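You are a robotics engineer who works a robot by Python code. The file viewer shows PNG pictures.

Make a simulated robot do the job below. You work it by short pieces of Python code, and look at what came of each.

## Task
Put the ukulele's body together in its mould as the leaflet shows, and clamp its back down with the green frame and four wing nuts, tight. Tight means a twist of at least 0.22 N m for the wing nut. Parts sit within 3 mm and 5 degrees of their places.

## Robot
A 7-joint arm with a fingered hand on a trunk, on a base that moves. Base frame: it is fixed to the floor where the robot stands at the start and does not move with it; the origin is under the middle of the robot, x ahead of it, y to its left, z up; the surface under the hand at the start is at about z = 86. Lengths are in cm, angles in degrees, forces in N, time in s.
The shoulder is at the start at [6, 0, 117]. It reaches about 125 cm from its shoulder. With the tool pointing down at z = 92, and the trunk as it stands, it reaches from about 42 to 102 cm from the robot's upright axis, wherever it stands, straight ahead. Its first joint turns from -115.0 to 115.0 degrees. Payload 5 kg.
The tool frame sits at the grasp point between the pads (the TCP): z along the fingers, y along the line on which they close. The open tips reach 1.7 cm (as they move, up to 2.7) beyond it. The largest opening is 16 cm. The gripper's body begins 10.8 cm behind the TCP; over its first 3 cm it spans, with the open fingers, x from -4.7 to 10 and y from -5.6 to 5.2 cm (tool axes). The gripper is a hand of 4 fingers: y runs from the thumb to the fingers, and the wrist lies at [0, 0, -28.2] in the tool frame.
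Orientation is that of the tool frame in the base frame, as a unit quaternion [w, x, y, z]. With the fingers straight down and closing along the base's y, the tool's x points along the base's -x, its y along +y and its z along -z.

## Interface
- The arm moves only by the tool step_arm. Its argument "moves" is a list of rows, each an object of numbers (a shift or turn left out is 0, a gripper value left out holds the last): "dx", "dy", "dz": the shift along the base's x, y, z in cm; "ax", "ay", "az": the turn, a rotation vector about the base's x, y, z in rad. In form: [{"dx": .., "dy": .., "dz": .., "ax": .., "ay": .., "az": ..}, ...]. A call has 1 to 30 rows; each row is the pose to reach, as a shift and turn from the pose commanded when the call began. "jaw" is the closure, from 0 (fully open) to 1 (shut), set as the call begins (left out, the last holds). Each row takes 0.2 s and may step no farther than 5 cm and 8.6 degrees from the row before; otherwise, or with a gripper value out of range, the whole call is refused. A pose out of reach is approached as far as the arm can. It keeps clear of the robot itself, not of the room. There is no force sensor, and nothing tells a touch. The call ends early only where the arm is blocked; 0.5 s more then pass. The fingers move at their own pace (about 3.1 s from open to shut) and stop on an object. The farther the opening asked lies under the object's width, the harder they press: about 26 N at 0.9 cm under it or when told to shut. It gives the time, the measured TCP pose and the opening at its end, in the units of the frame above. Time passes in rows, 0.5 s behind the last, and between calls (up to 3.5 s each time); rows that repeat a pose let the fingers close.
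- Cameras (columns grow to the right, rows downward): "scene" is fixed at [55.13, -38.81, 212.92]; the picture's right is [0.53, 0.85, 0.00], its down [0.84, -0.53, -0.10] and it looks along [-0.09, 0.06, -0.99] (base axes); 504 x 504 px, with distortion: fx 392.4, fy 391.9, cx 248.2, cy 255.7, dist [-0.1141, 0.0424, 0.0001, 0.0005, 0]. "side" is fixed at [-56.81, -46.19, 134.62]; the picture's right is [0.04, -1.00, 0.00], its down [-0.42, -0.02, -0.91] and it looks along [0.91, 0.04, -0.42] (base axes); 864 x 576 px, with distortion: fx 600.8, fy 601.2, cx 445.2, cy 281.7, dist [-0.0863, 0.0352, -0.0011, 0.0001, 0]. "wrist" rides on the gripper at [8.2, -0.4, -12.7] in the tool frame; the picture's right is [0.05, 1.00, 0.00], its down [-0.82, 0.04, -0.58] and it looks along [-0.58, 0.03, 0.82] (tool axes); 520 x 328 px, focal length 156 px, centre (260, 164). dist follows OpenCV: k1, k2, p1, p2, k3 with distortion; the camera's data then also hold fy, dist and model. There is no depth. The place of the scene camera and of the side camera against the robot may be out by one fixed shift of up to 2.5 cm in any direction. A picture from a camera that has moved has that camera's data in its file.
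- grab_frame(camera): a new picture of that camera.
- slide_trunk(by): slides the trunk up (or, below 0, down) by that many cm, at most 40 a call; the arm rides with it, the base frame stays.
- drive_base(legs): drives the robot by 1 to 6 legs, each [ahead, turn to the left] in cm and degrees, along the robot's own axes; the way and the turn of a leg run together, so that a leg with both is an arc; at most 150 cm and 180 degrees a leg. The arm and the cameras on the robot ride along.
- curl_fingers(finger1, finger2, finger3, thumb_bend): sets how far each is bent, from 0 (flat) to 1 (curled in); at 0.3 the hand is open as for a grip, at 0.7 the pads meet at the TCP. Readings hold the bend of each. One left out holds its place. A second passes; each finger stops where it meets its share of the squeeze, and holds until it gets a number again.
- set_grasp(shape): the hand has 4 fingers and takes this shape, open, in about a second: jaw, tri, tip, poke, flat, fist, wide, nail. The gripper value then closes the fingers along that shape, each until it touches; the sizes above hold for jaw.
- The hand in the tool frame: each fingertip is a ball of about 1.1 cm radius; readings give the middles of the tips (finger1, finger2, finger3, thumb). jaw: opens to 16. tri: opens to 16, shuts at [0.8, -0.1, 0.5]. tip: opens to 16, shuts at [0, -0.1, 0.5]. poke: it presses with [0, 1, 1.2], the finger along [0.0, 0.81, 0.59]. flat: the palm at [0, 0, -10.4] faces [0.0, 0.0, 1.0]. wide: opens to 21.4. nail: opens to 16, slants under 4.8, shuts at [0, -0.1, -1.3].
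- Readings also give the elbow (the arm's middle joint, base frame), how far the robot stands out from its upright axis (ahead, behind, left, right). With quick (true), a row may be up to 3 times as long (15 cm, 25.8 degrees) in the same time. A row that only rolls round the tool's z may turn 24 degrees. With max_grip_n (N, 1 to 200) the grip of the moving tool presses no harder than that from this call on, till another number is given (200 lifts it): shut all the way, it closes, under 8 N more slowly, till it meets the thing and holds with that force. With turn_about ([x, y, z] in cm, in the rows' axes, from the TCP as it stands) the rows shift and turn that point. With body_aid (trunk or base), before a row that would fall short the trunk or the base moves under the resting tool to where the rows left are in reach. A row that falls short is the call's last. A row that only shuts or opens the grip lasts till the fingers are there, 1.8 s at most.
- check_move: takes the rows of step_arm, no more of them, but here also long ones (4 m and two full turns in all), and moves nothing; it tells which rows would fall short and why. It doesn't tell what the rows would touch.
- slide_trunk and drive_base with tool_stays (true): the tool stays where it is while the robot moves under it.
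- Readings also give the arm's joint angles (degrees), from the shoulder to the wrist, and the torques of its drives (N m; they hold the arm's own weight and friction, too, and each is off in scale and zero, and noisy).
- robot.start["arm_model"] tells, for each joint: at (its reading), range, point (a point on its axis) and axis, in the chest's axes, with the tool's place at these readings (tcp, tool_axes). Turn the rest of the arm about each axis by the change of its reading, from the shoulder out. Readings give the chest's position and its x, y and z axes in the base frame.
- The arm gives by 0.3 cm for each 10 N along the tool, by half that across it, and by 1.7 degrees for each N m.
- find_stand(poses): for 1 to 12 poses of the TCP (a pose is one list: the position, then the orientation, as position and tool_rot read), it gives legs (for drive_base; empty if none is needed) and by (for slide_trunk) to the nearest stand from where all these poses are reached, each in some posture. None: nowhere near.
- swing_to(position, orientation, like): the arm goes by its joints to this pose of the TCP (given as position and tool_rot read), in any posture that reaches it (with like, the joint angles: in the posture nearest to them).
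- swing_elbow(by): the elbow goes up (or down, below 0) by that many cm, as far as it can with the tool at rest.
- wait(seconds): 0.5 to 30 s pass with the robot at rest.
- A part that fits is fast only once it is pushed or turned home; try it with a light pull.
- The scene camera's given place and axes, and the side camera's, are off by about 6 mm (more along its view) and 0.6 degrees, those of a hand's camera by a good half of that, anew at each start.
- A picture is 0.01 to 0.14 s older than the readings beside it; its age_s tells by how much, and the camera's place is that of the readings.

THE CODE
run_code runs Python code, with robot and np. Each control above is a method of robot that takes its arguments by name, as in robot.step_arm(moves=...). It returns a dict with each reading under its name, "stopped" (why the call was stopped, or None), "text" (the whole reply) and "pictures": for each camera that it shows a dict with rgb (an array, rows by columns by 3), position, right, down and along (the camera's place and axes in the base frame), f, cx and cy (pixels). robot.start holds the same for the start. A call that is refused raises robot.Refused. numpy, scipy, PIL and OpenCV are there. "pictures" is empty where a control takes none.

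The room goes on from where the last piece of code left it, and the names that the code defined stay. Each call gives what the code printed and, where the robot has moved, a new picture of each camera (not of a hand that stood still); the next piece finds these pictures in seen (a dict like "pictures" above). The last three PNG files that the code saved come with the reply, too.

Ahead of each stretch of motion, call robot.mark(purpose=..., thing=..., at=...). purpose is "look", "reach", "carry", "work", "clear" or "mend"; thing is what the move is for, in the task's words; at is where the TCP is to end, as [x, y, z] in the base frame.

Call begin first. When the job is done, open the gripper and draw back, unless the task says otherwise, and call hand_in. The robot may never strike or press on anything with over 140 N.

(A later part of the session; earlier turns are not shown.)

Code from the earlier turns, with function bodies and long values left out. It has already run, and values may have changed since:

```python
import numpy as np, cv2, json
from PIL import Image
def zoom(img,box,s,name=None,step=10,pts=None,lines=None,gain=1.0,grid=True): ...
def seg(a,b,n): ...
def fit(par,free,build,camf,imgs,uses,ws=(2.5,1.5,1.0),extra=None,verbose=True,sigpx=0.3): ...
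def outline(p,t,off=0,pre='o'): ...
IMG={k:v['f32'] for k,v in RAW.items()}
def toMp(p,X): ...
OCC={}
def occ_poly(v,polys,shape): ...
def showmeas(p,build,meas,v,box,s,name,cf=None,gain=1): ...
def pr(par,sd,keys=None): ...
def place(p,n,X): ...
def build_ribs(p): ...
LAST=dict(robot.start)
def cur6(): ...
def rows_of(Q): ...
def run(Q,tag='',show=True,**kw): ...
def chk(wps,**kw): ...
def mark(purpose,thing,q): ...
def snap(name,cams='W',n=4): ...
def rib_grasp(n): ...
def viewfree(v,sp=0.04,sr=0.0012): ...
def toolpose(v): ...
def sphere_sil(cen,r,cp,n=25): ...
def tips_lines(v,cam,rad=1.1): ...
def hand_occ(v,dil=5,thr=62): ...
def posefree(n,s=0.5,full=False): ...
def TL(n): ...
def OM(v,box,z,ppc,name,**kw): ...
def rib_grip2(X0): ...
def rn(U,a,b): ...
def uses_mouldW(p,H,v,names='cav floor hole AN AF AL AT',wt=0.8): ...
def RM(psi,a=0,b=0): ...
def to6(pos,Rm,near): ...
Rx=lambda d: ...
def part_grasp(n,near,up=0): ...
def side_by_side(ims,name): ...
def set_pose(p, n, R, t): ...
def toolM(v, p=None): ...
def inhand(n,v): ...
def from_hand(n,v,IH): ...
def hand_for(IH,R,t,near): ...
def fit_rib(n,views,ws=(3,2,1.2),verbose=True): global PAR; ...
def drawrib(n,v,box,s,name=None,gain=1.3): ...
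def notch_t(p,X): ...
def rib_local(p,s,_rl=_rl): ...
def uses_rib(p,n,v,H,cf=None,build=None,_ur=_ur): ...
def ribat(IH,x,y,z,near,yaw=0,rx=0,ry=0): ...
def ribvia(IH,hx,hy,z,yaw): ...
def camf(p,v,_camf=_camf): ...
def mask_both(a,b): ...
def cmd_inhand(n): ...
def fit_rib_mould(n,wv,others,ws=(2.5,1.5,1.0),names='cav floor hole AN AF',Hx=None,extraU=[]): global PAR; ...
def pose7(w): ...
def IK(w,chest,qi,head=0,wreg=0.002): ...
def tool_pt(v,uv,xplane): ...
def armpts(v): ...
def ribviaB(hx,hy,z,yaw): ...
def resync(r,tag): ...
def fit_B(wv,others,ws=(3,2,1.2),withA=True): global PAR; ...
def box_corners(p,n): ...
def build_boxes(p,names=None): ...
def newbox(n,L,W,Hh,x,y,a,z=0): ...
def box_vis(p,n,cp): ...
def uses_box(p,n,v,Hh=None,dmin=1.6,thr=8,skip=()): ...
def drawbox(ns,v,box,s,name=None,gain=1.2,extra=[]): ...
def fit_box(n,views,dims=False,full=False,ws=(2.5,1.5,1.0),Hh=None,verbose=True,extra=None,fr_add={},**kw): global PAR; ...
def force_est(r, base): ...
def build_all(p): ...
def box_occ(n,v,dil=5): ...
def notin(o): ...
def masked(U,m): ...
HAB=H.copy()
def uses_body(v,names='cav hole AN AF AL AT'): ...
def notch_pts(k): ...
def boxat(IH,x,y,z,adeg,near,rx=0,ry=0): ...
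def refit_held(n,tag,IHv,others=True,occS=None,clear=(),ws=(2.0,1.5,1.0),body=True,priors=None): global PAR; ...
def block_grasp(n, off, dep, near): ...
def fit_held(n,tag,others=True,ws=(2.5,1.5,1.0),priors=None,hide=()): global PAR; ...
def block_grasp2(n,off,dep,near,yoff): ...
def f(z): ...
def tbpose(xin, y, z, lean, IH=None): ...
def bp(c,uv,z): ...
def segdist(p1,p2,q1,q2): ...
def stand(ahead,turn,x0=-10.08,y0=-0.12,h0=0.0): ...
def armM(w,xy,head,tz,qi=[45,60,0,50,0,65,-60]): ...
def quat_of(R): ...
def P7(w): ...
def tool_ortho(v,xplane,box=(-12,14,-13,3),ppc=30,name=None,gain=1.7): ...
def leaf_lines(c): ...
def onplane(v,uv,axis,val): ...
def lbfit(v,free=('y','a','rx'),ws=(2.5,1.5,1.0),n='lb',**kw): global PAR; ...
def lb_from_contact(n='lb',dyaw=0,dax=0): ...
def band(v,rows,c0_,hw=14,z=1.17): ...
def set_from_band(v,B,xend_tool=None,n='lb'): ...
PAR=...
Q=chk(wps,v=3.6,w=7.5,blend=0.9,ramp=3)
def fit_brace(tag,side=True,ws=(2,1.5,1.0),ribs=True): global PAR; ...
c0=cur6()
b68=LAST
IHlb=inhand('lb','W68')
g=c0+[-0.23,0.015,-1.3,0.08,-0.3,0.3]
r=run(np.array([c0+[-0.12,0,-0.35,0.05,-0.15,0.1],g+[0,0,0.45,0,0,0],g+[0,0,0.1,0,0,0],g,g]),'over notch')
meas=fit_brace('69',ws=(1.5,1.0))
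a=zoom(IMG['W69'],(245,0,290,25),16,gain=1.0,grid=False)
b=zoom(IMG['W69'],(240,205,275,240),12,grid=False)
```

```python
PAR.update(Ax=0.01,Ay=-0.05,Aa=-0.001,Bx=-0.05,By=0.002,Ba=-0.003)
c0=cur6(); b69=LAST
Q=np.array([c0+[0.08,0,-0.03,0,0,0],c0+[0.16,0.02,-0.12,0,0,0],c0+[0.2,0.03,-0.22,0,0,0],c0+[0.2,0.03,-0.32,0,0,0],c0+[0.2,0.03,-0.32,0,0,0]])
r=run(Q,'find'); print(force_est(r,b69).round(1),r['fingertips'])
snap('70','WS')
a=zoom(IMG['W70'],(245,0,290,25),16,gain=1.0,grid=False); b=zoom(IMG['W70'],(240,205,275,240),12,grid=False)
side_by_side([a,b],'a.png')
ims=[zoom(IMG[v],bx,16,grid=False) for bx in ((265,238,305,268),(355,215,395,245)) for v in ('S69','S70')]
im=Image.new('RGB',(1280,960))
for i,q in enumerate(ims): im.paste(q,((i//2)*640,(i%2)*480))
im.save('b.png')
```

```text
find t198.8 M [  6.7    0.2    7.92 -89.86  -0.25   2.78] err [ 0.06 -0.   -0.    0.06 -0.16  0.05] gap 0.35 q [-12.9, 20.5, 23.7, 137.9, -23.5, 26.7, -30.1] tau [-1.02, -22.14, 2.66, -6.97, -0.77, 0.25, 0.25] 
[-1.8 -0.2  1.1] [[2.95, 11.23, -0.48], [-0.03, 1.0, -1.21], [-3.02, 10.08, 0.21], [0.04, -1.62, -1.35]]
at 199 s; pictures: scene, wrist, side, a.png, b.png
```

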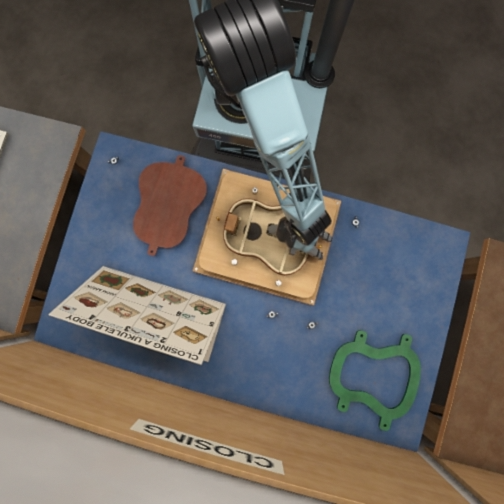

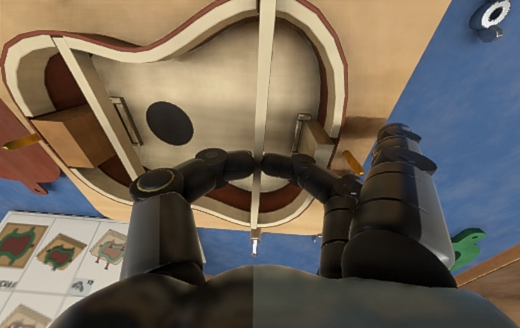

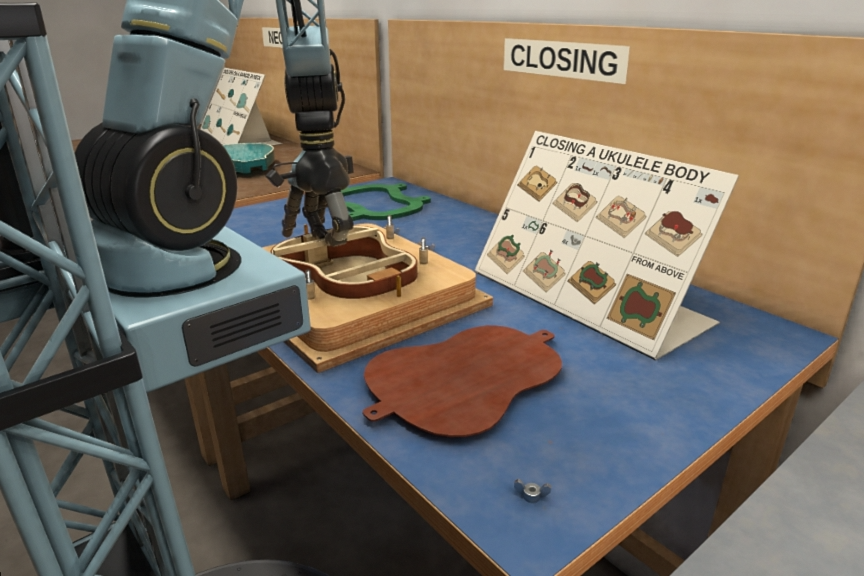

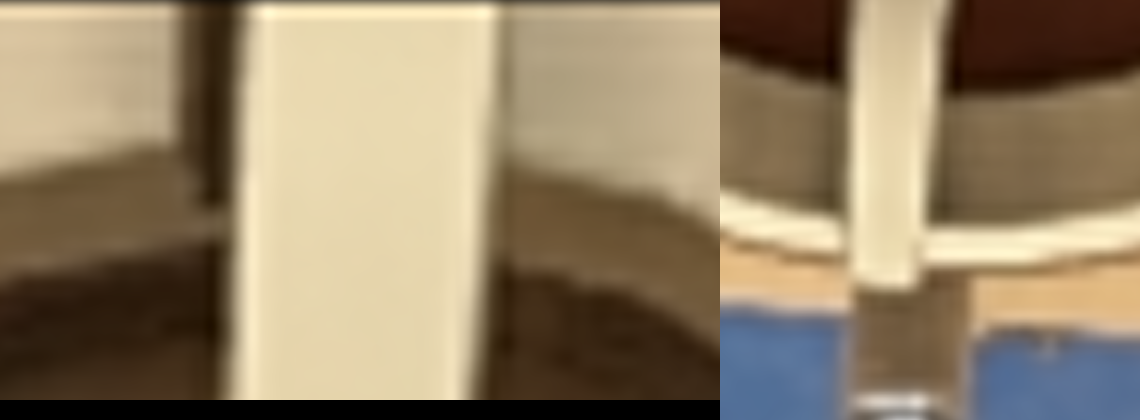

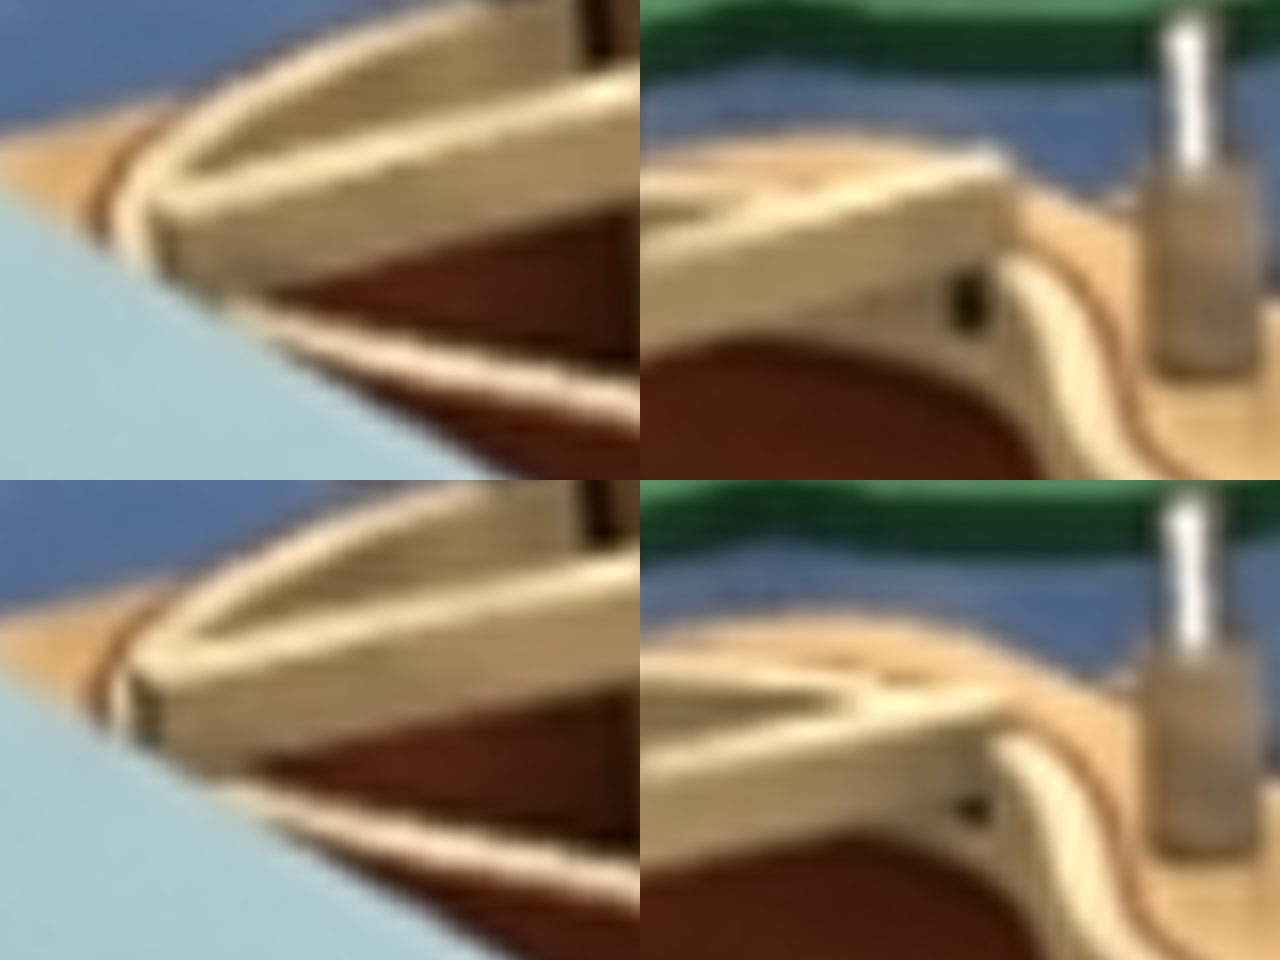

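```python
viewfree('W70'); hand_occ('W70'); OCC['W70'][143:190,150:350]=1; OCC['S70']=OCC['S68']
for k in ('dx','dy','dz','rx','ry','rz'): PAR['W70'+k]=PAR['W68'+k]
PAR.update(lbx=6.72,lby=-0.05,lbz=7.9,lba=np.radians(89.3),lbrx=-0.05,lbry=np.radians(-1.9))
def fit_brace2(tag,ws=(1.5,1.0)):
    global PAR
    v='W'+tag; o=box_occ('lb',v,3)|box_occ('sb',v,3)|box_occ('nb',v,3)|box_occ('tb',v,3)
    for w in ws:
        U=masked(uses_body(v),notin(o))+uses_box(PAR,'lb',v,dmin=1.3,thr=6)+uses_box(PAR,'lb','S'+tag,HAB,dmin=1.5,thr=14)
        fr={**posefree('lb',0.3,True),**viewfree(v,0.15,0.002)}; fr['lbrx']=(PAR['lbrx'],0.02)
        PAR,sd,meas=fit(PAR,fr,build_all,camf,IMG,U,ws=(w,),verbose=False)
    pr(PAR,sd); C=toMp(PAR,place(PAR,'lb',box_corners(PAR,'lb')))
    print('bottom far',C[[0,2]].mean(0).round(2),'near',C[[1,3]].mean(0).round(2),'notches',[a.round(2) for a in notch_pts(0)]); return meas
meas=fit_brace2('70')
def ribl(v):
    c=camf(PAR,v); cv_=build_ribs(PAR); return [(c.proj(cv_[k]),(0,255,0)) for k in ('Ato','Bto','Bn0p','Bn0m','An0p','An0m')]
a=drawbox(['lb'],'S70',(265,238,305,268),16,extra=ribl('S70')); b=drawbox(['lb'],'S70',(355,215,395,245),16,extra=ribl('S70'))
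side_by_side([a,b],'a.png')
a=drawbox(['lb'],'W70',(245,0,290,25),16,extra=ribl('W70')); b=drawbox(['lb'],'W70',(240,205,275,240),14,extra=ribl('W70'))
side_by_side([a,b],'b.png')
for v in ('W69','W70'):
    print(v,IMG[v][3,252:282,0].round().astype(int))
print([onplane('W70',(x,3),2,8.245).round(2) for x in (255.6,260)],[onplane('W70',(x,3),2,9.4).round(2) for x in (260,275.6)])
```

```text
{'lbx': (6.79, 0.017), 'lby': (0.131, 0.043), 'lba': (1.555, 0.001), 'lbz': (7.945, 0.009), 'lbrx': (-0.064, 0.015), 'lbry': (-0.033, 0.001), 'W70dx': (0.119, 0.006), 'W70dy': (-0.025, 0.008), 'W70dz': (-0.014, 0.006), 'W70rx': (0.001, 0.0), 'W70ry': (0.0, 0.0), 'W70rz': (-0.003, 0.0)}
bottom far [  6.63 -10.71   7.59] near [ 6.95 10.97  8.3 ] notches [array([ 6.57, 10.85,  8.25]), array([  6.59, -10.93,   8.25])]
W69 [195 191 186 178 174 173 170 191 244 243 240 240 239 238 238 236 236 237 238 238 241 244 181  92 107 167 181 183 187 190]
W70 [192 187 186 175 108  74  50  86 188 238 236 234 234 234 233 233 232 233 232 233 233 234 237 226 153 172 179 179 180 182]
[array([ 6.12, 10.42,  8.24]), array([ 6.37, 10.43,  8.24])] [array([ 6.43, 10.22,  9.4 ]), array([ 7.21, 10.25,  9.4 ])]
at 199 s; pictures: a.png, b.png
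```

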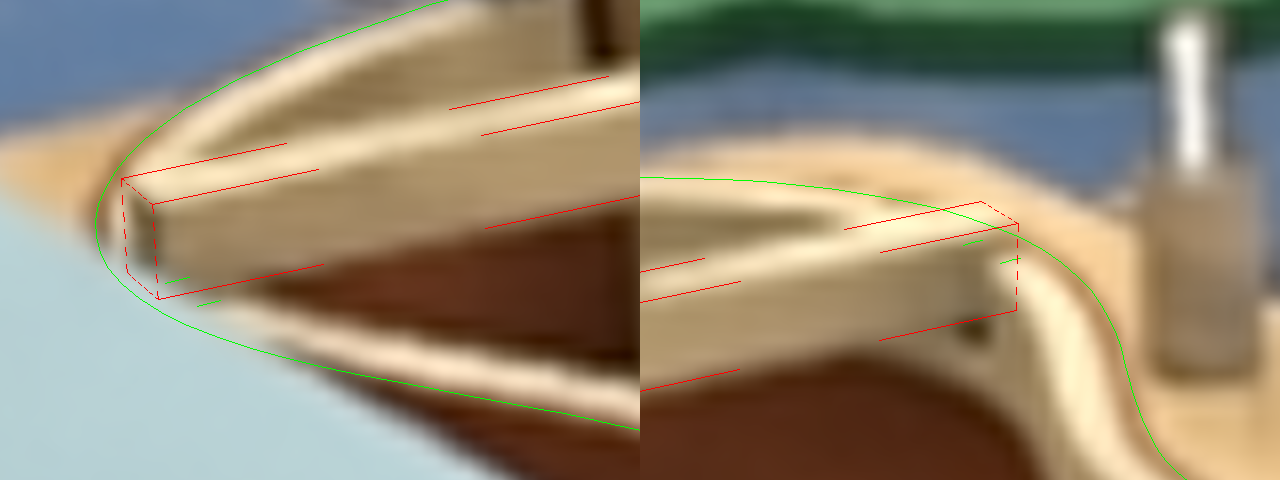

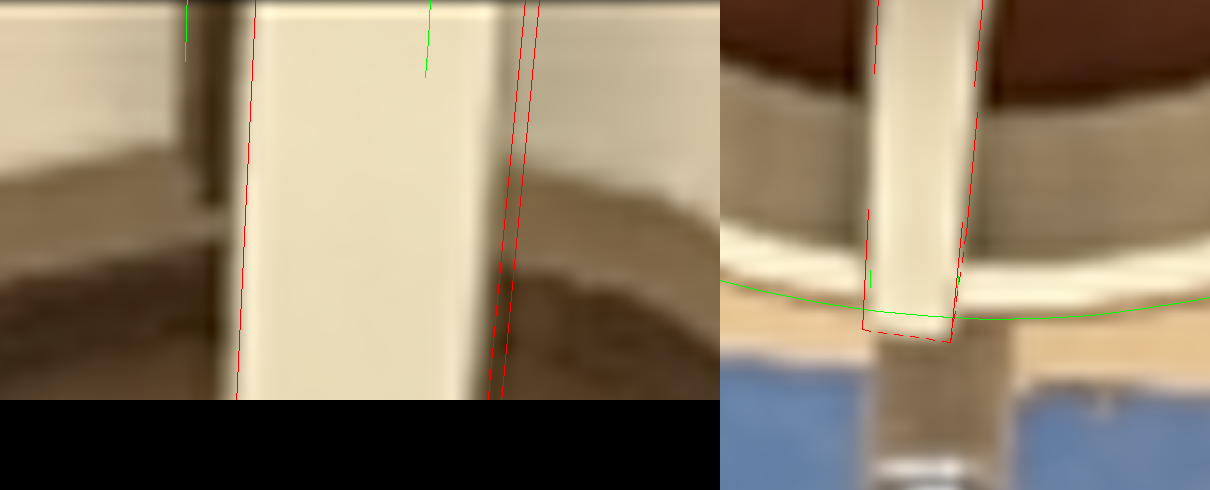

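```python
c0=cur6(); b70=LAST
Q=np.array([c0+[-0.02,-0.13,0,0.1,-0.1,0],c0+[-0.05,-0.16,-0.05,0.3,-0.3,-0.1],c0+[-0.09,-0.16,-0.13,0.55,-0.6,-0.2],c0+[-0.12,-0.16,-0.22,0.8,-0.9,-0.3],c0+[-0.14,-0.16,-0.3,0.9,-1.2,-0.4],c0+[-0.14,-0.16,-0.3,0.9,-1.2,-0.4]])
r=run(Q,'find2'); print(force_est(r,b69).round(1),r['fingertips'])
snap('71','WS')
a=zoom(IMG['W71'],(245,0,290,25),16,gain=1.0,grid=False); b=zoom(IMG['W71'],(240,205,275,240),12,grid=False)
side_by_side([a,b],'a.png')
def ends_img(vs,name):
    ims=[zoom(IMG[v],bx,16,grid=False) for bx in ((265,238,305,268),(355,215,395,245)) for v in vs]
    im=Image.new('RGB',(1280,960))
    for i,q in enumerate(ims): im.paste(q,((i//2)*640,(i%2)*480))
    im.save(name)
ends_img(('S70','S71'),'b.png')
```

```text
find2 t200.1 M [  6.51   0.04   7.5  -88.84  -1.11   2.39] err [ 0.01 -0.01 -0.12  0.19  0.18  0.07] gap 0.35 q [-13.5, 20.5, 22.9, 138.5, -25.1, 25.2, -29.7] tau [-1.32, -23.32, 2.72, -6.07, -0.63, 0.53, 0.13] 
[-0.2  0.2 -1.6] [[2.95, 11.23, -0.48], [-0.1, 1.03, -1.17], [-3.02, 10.08, 0.21], [0.04, -1.62, -1.35]]
at 200 s; pictures: scene, wrist, side, a.png, b.png
```

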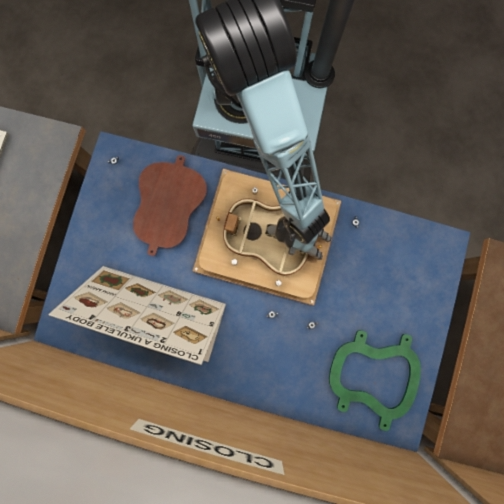

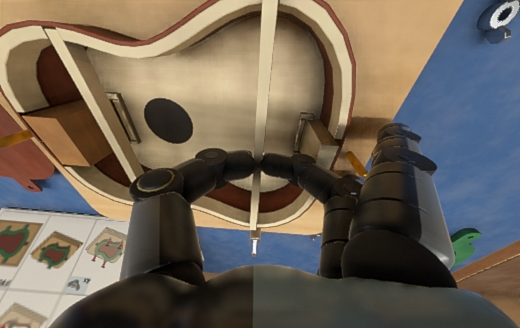

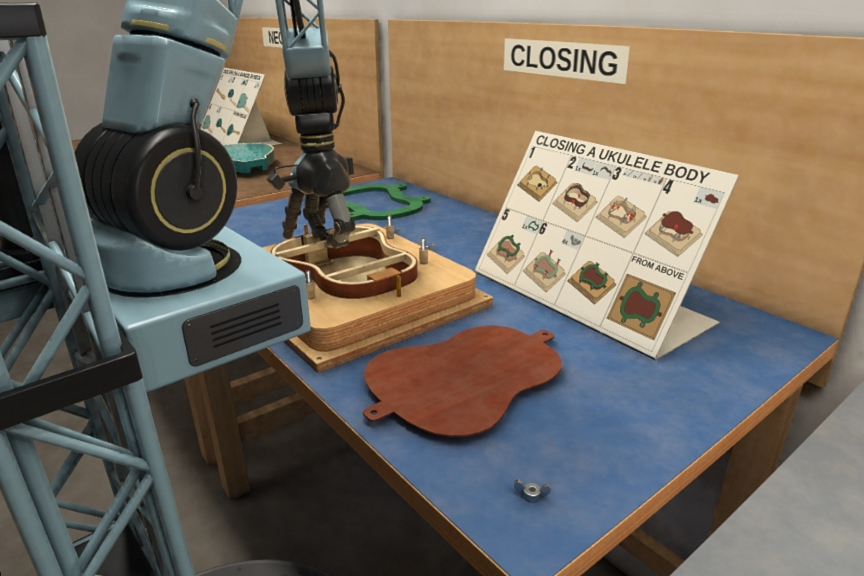

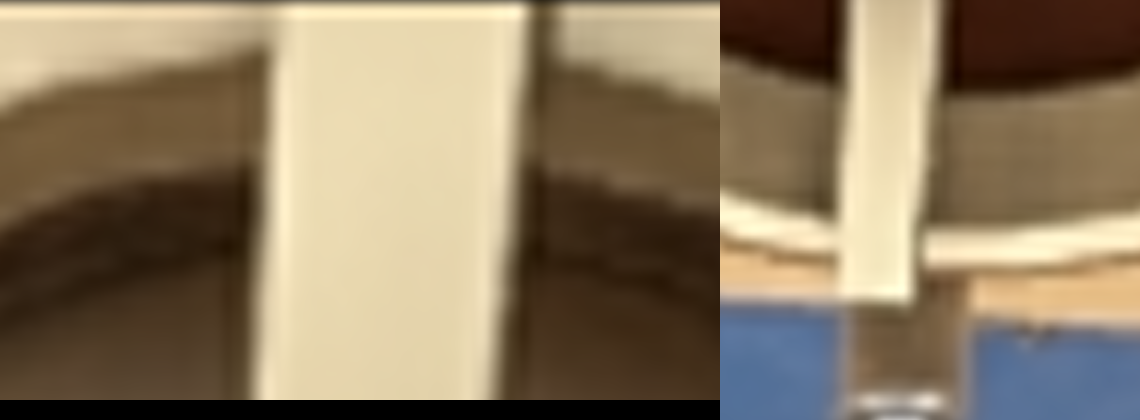

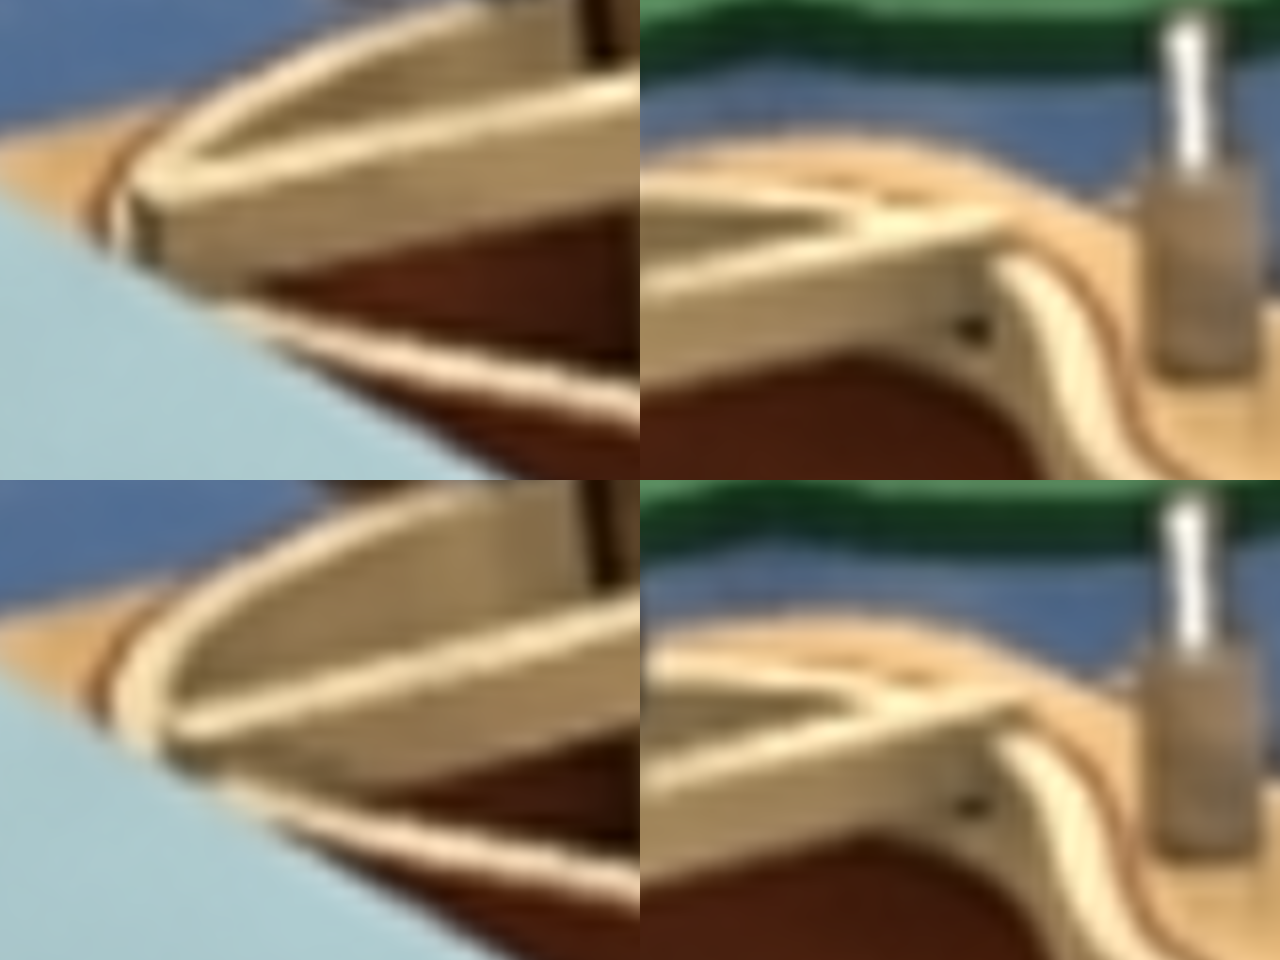

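```python
mark('work','long brace',[6.6,0,6.9])
c0=cur6(); b71=LAST
g=c0+[0.12,0.03,-0.72,0,0.3,-2.3]
r=run(np.array([c0+(g-c0)*f for f in (0.25,0.55,0.85,1,1)]),'home'); print(force_est(r,b71).round(1),r['fingertips'])
snap('72','WS')
ends_img(('S71','S72'),'b.png')
zoom(IMG['W72'],(130,0,400,262),4,'a.png',grid=False)
```

```text
home t201.2 M [  6.66   0.05   6.95 -88.94  -0.97   0.18] err [ 0.04 -0.02  0.05  0.08  0.02  0.16] gap 0.41 q [-11.7, 21.2, 23.7, 139.2, -24.3, 22.5, -31.3] tau [-0.79, -20.93, 2.16, -5.46, -0.55, 0.16, 0.27] 
[-1.6 -0.4  7.4] [[2.95, 11.23, -0.48], [-0.1, 1.03, -1.17], [-3.02, 10.08, 0.21], [0.01, -1.6, -1.55]]
at 201 s; pictures: scene, wrist, side, b.png, a.png
```

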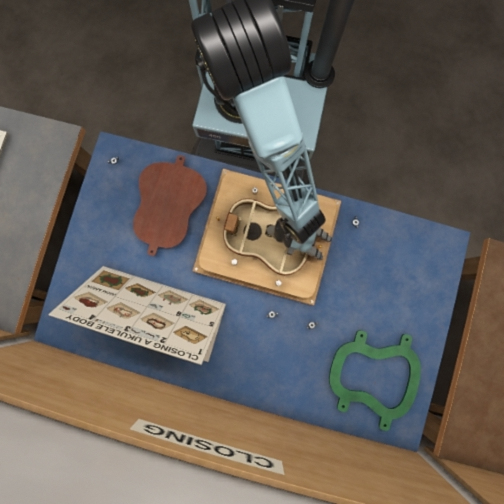

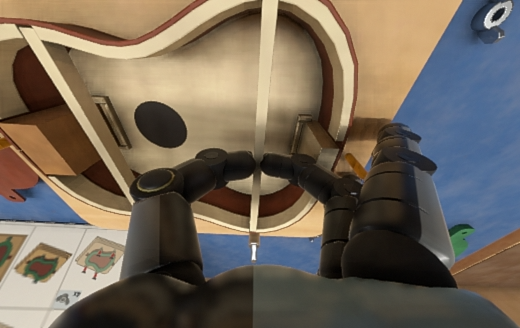

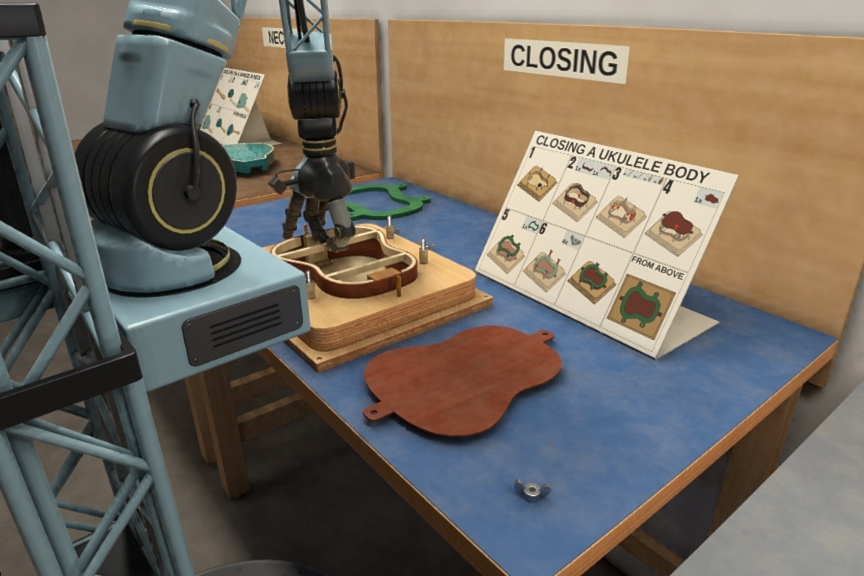

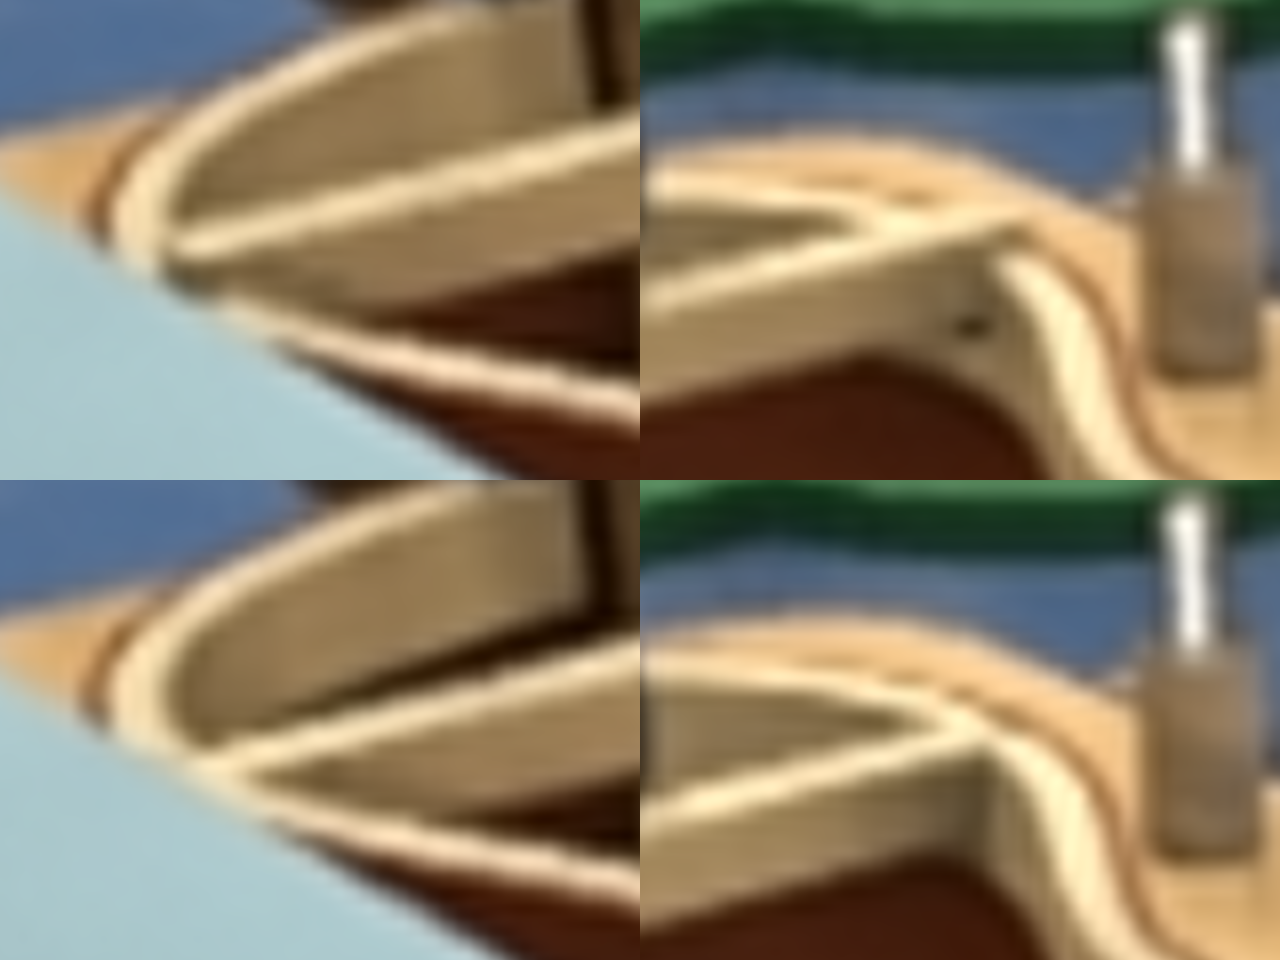

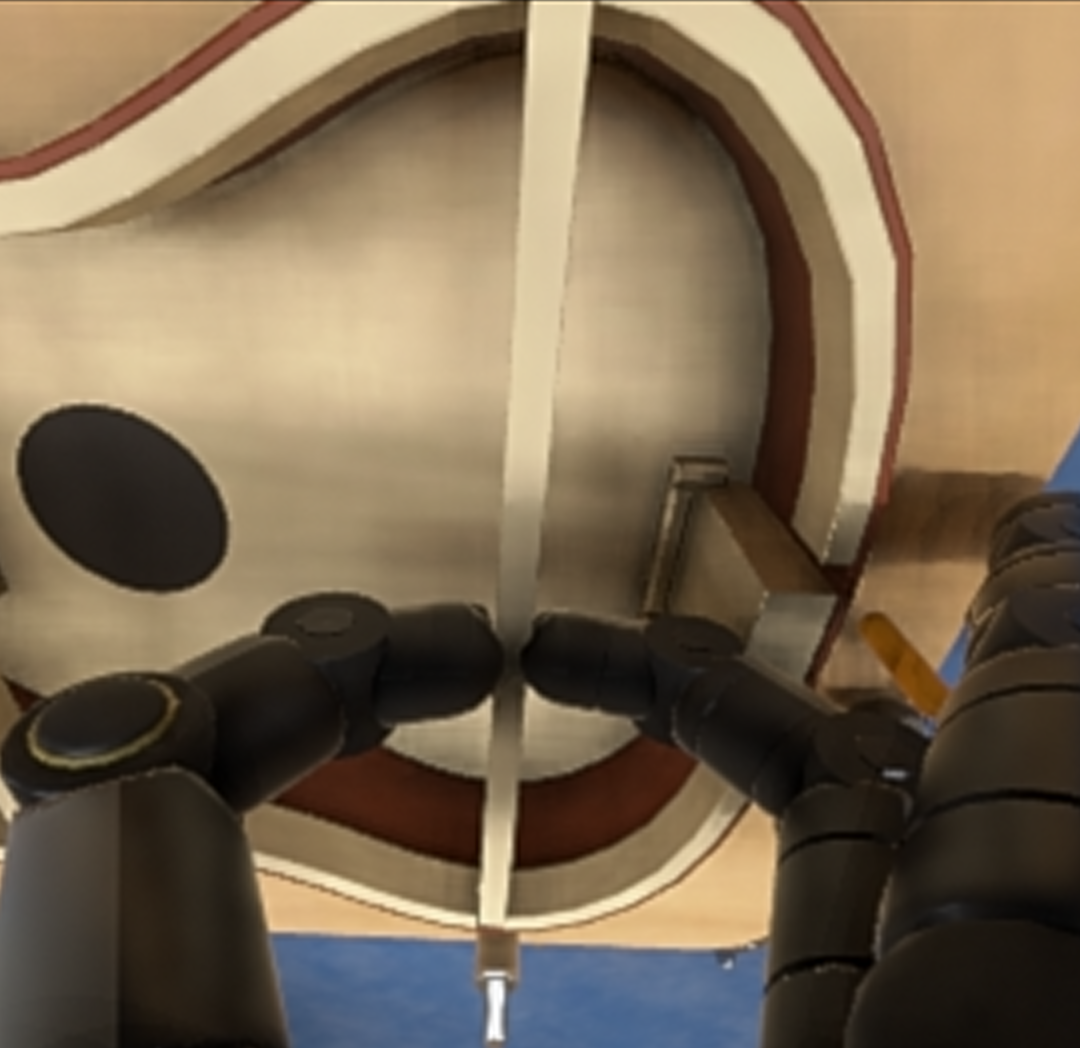

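```python
PAR.update(lbx=6.58,lby=-0.04,lbz=7.09,lba=np.radians(90),lbrx=0,lbry=0)
OM('C68',(-50,-20,-20,21),1.3,24,'a.png',step=2,gain=1.2)
zoom(IMG['S72'],(355,315,575,445),6.5,'b.png',grid=False,gain=1.5)
a=zoom(IMG['W50'],(470,160,520,230),10,gain=1.8,grid=False); b=zoom(IMG['W63'],(0,155,100,280),6,gain=1.8,grid=False)
side_by_side([a,b],'c.png')
```

```text
at 201 s; pictures: a.png, b.png, c.png
```

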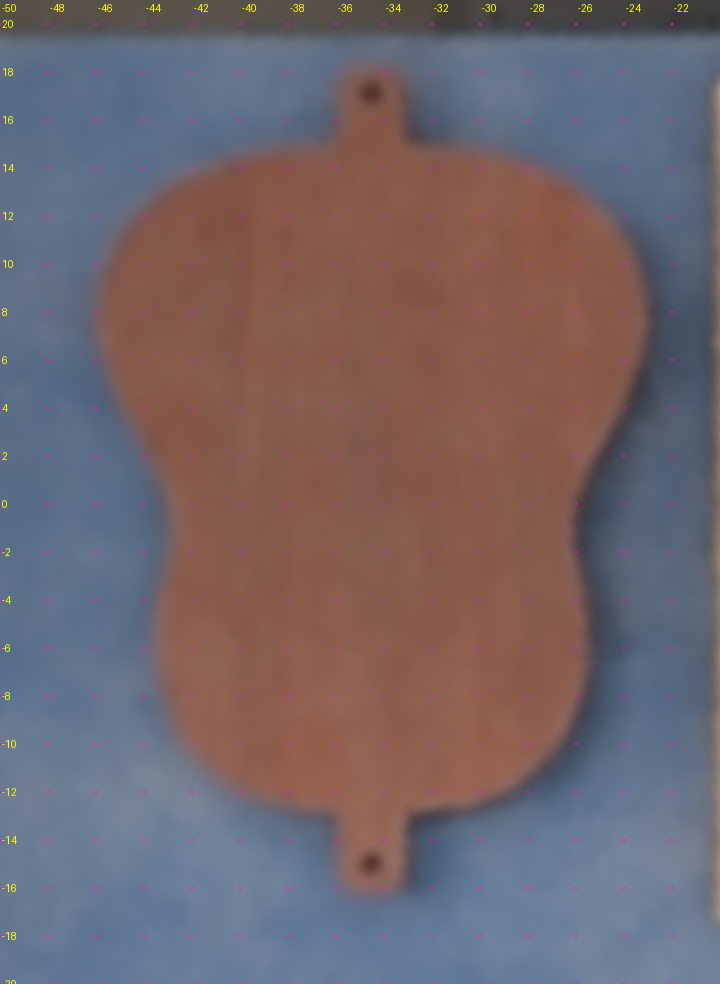

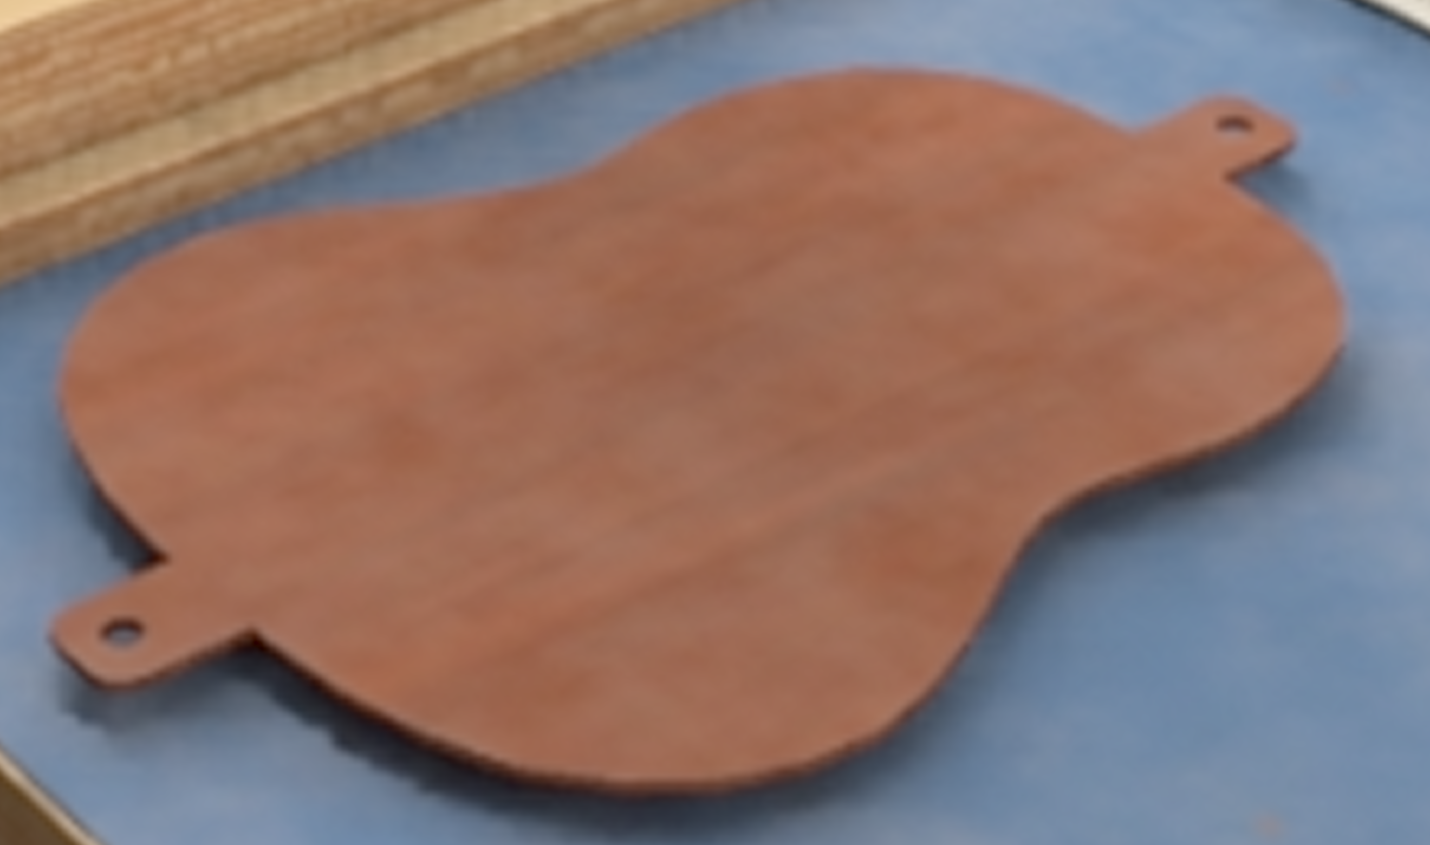

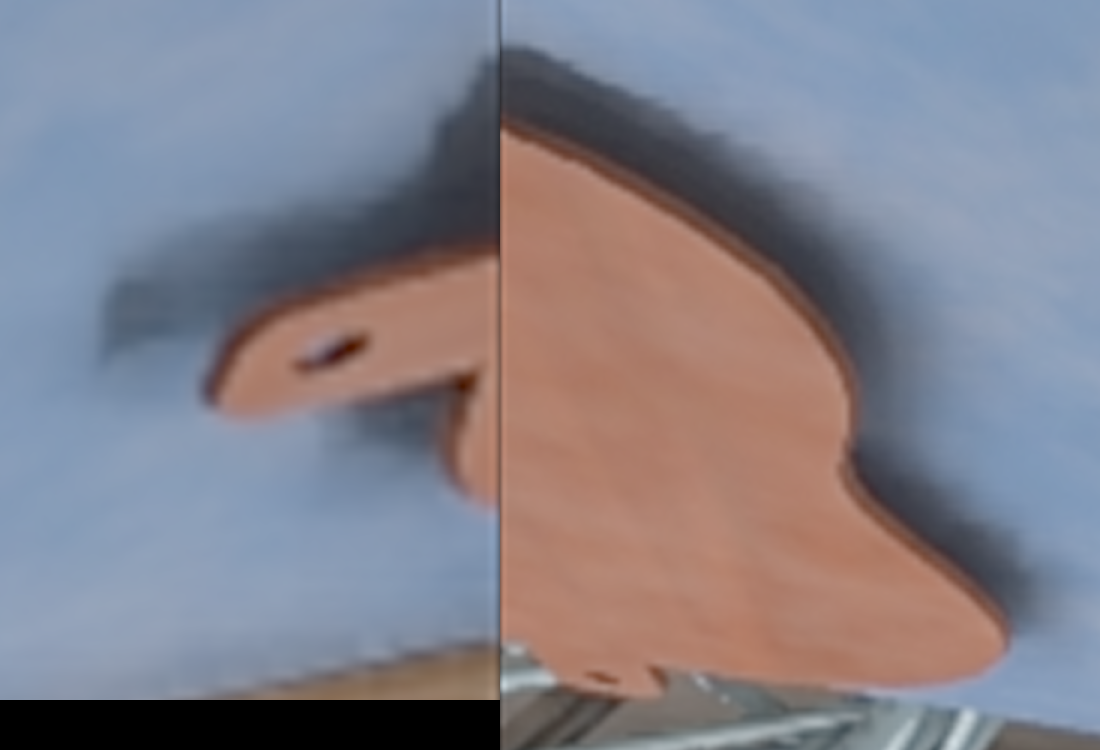

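```python
TB=np.linspace(0.125,np.pi-0.125,90)
def back_local(p):
    c={}
    o=outline(p,TB,p['bo']+p['bo2']*np.cos(2*TB))
    for s,nm in ((1,'p'),(-1,'m')):
        c['k'+nm]=np.c_[o[:,0],s*o[:,1],np.zeros(len(o))]
        for e,en in ((1,'T'),(-1,'N')):
            c['kt'+en+nm]=seg(np.array([e*14.3,s*p['btw'],0]),np.array([e*16.4,s*p['btw'],0]),7)
    a=np.linspace(0,2*np.pi,15)
    for e,en in ((1,'T'),(-1,'N')):
        c['ke'+en]=seg(np.array([e*p['bte'],-0.6,0]),np.array([e*p['bte'],0.6,0]),5)
        c['kh'+en]=np.c_[e*p['bhx']+p['bhr']*np.cos(a),p['bhr']*np.sin(a),0*a]
    return c
def build_back(p):
    c={}
    for k,X in back_local(p).items():
        c[k]=place(p,'bk',X); c[k+'_b']=place(p,'bk',X-[0,0,p['bth']])
    return c
PAR.update(bo=0.3,bo2=0.0,btw=1.45,bte=17.3,bhx=16.02,bhr=0.42,bth=0.25,bkx=-34.68,bky=0.95,bkz=1.3,bka=np.radians(90),bkrx=0.0,bkry=0.0)
def uses_back(v,mask=None,holes=True,thr=8):
    # silhouette only: top edge where the edge's face is turned away from the camera, bottom edge elsewhere
    cam=camf(PAR,v); cv_=build_back(PAR); U=[]; ctr=place(PAR,'bk',[0,0,0])
    for k in back_local(PAR):
        X=cv_[k]; t=np.gradient(X,axis=0); n=np.cross(t,[0,0,1]); 
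        if k[1]=='h': continue
        ref=X-(ctr if k[1]!='t' else place(PAR,'bk',[15.3*(1 if k[2]=='T' else -1),0,0])); n*=np.sign((n*ref).sum(1).mean())
        face=((cam.p-X)*n).sum(1)>0
        vm=(lambda X,uv,v=v:(OCC[v][np.clip(uv[:,1].round().astype(int),0,OCC[v].shape[0]-1),np.clip(uv[:,0].round().astype(int),0,OCC[v].shape[1]-1)]==0) if v in OCC else np.ones(len(X),bool))
        for nm,m in ((k,~face),(k+'_b',face)):
            U.append((nm,v,(lambda X,uv,m=m,vm=vm:m&vm(X,uv)&(mask(X,uv) if mask else True)),dict(thr=thr)))
    return U
def drawback(v,box,s,name=None,gain=1.2,extra=[]):
    c=camf(PAR,v); cv_=build_back(PAR); L=list(extra)
    for k in back_local(PAR):
        X=cv_[k]; X=X[((X-c.p)@c.R[2])>2]; uv=c.proj(X) if len(X)>1 else []
        L+=[([uv[i],uv[i+1]],(0,255,0)) for i in range(0,len(uv)-1,1 if k[1]=='h' else 2)]
    return zoom(IMG[v],box,s,name,lines=L,gain=gain,grid=False)
views=['S72','C68','W49','W44','W42','W63','W68','W72']
for v in views:
    if v[0]=='W' and v not in OCC: hand_occ(v)
for w in (3,2,1.5,1.0):
    U=sum([uses_back(v) for v in views],[])
    fr={**posefree('bk',0.5,True),'bo':(0.3,0.3),'bo2':(0,0.1),'btw':(1.45,0.2),'bte':(17.3,0.3),'bth':(0.25,0.08)}
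    for v in ('W49','W44','W42','W63'): fr.update(viewfree(v,0.1,0.0015))
    PAR,sd,meas=fit(PAR,fr,build_back,camf,IMG,U,ws=(w,),verbose=False)
pr(PAR,{k:s for k,s in sd.items() if k[0]=='b'})
drawback('S72',(355,315,575,445),6,'a.png'); drawback('W49',(230,0,480,130),5.5,'b.png'); drawback('W44',(0,0,250,145),5,'c.png')
```

```text
{'bkx': (-34.433, 0.005), 'bky': (0.989, 0.006), 'bka': (1.571, 0.0), 'bkz': (1.506, 0.01), 'bkrx': (0.002, 0.001), 'bkry': (-0.001, 0.0), 'bo': (0.237, 0.006), 'bo2': (-0.012, 0.005), 'btw': (1.387, 0.011), 'bte': (17.164, 0.015), 'bth': (0.045, 0.014)}
at 201 s; pictures: a.png, b.png, c.png
```

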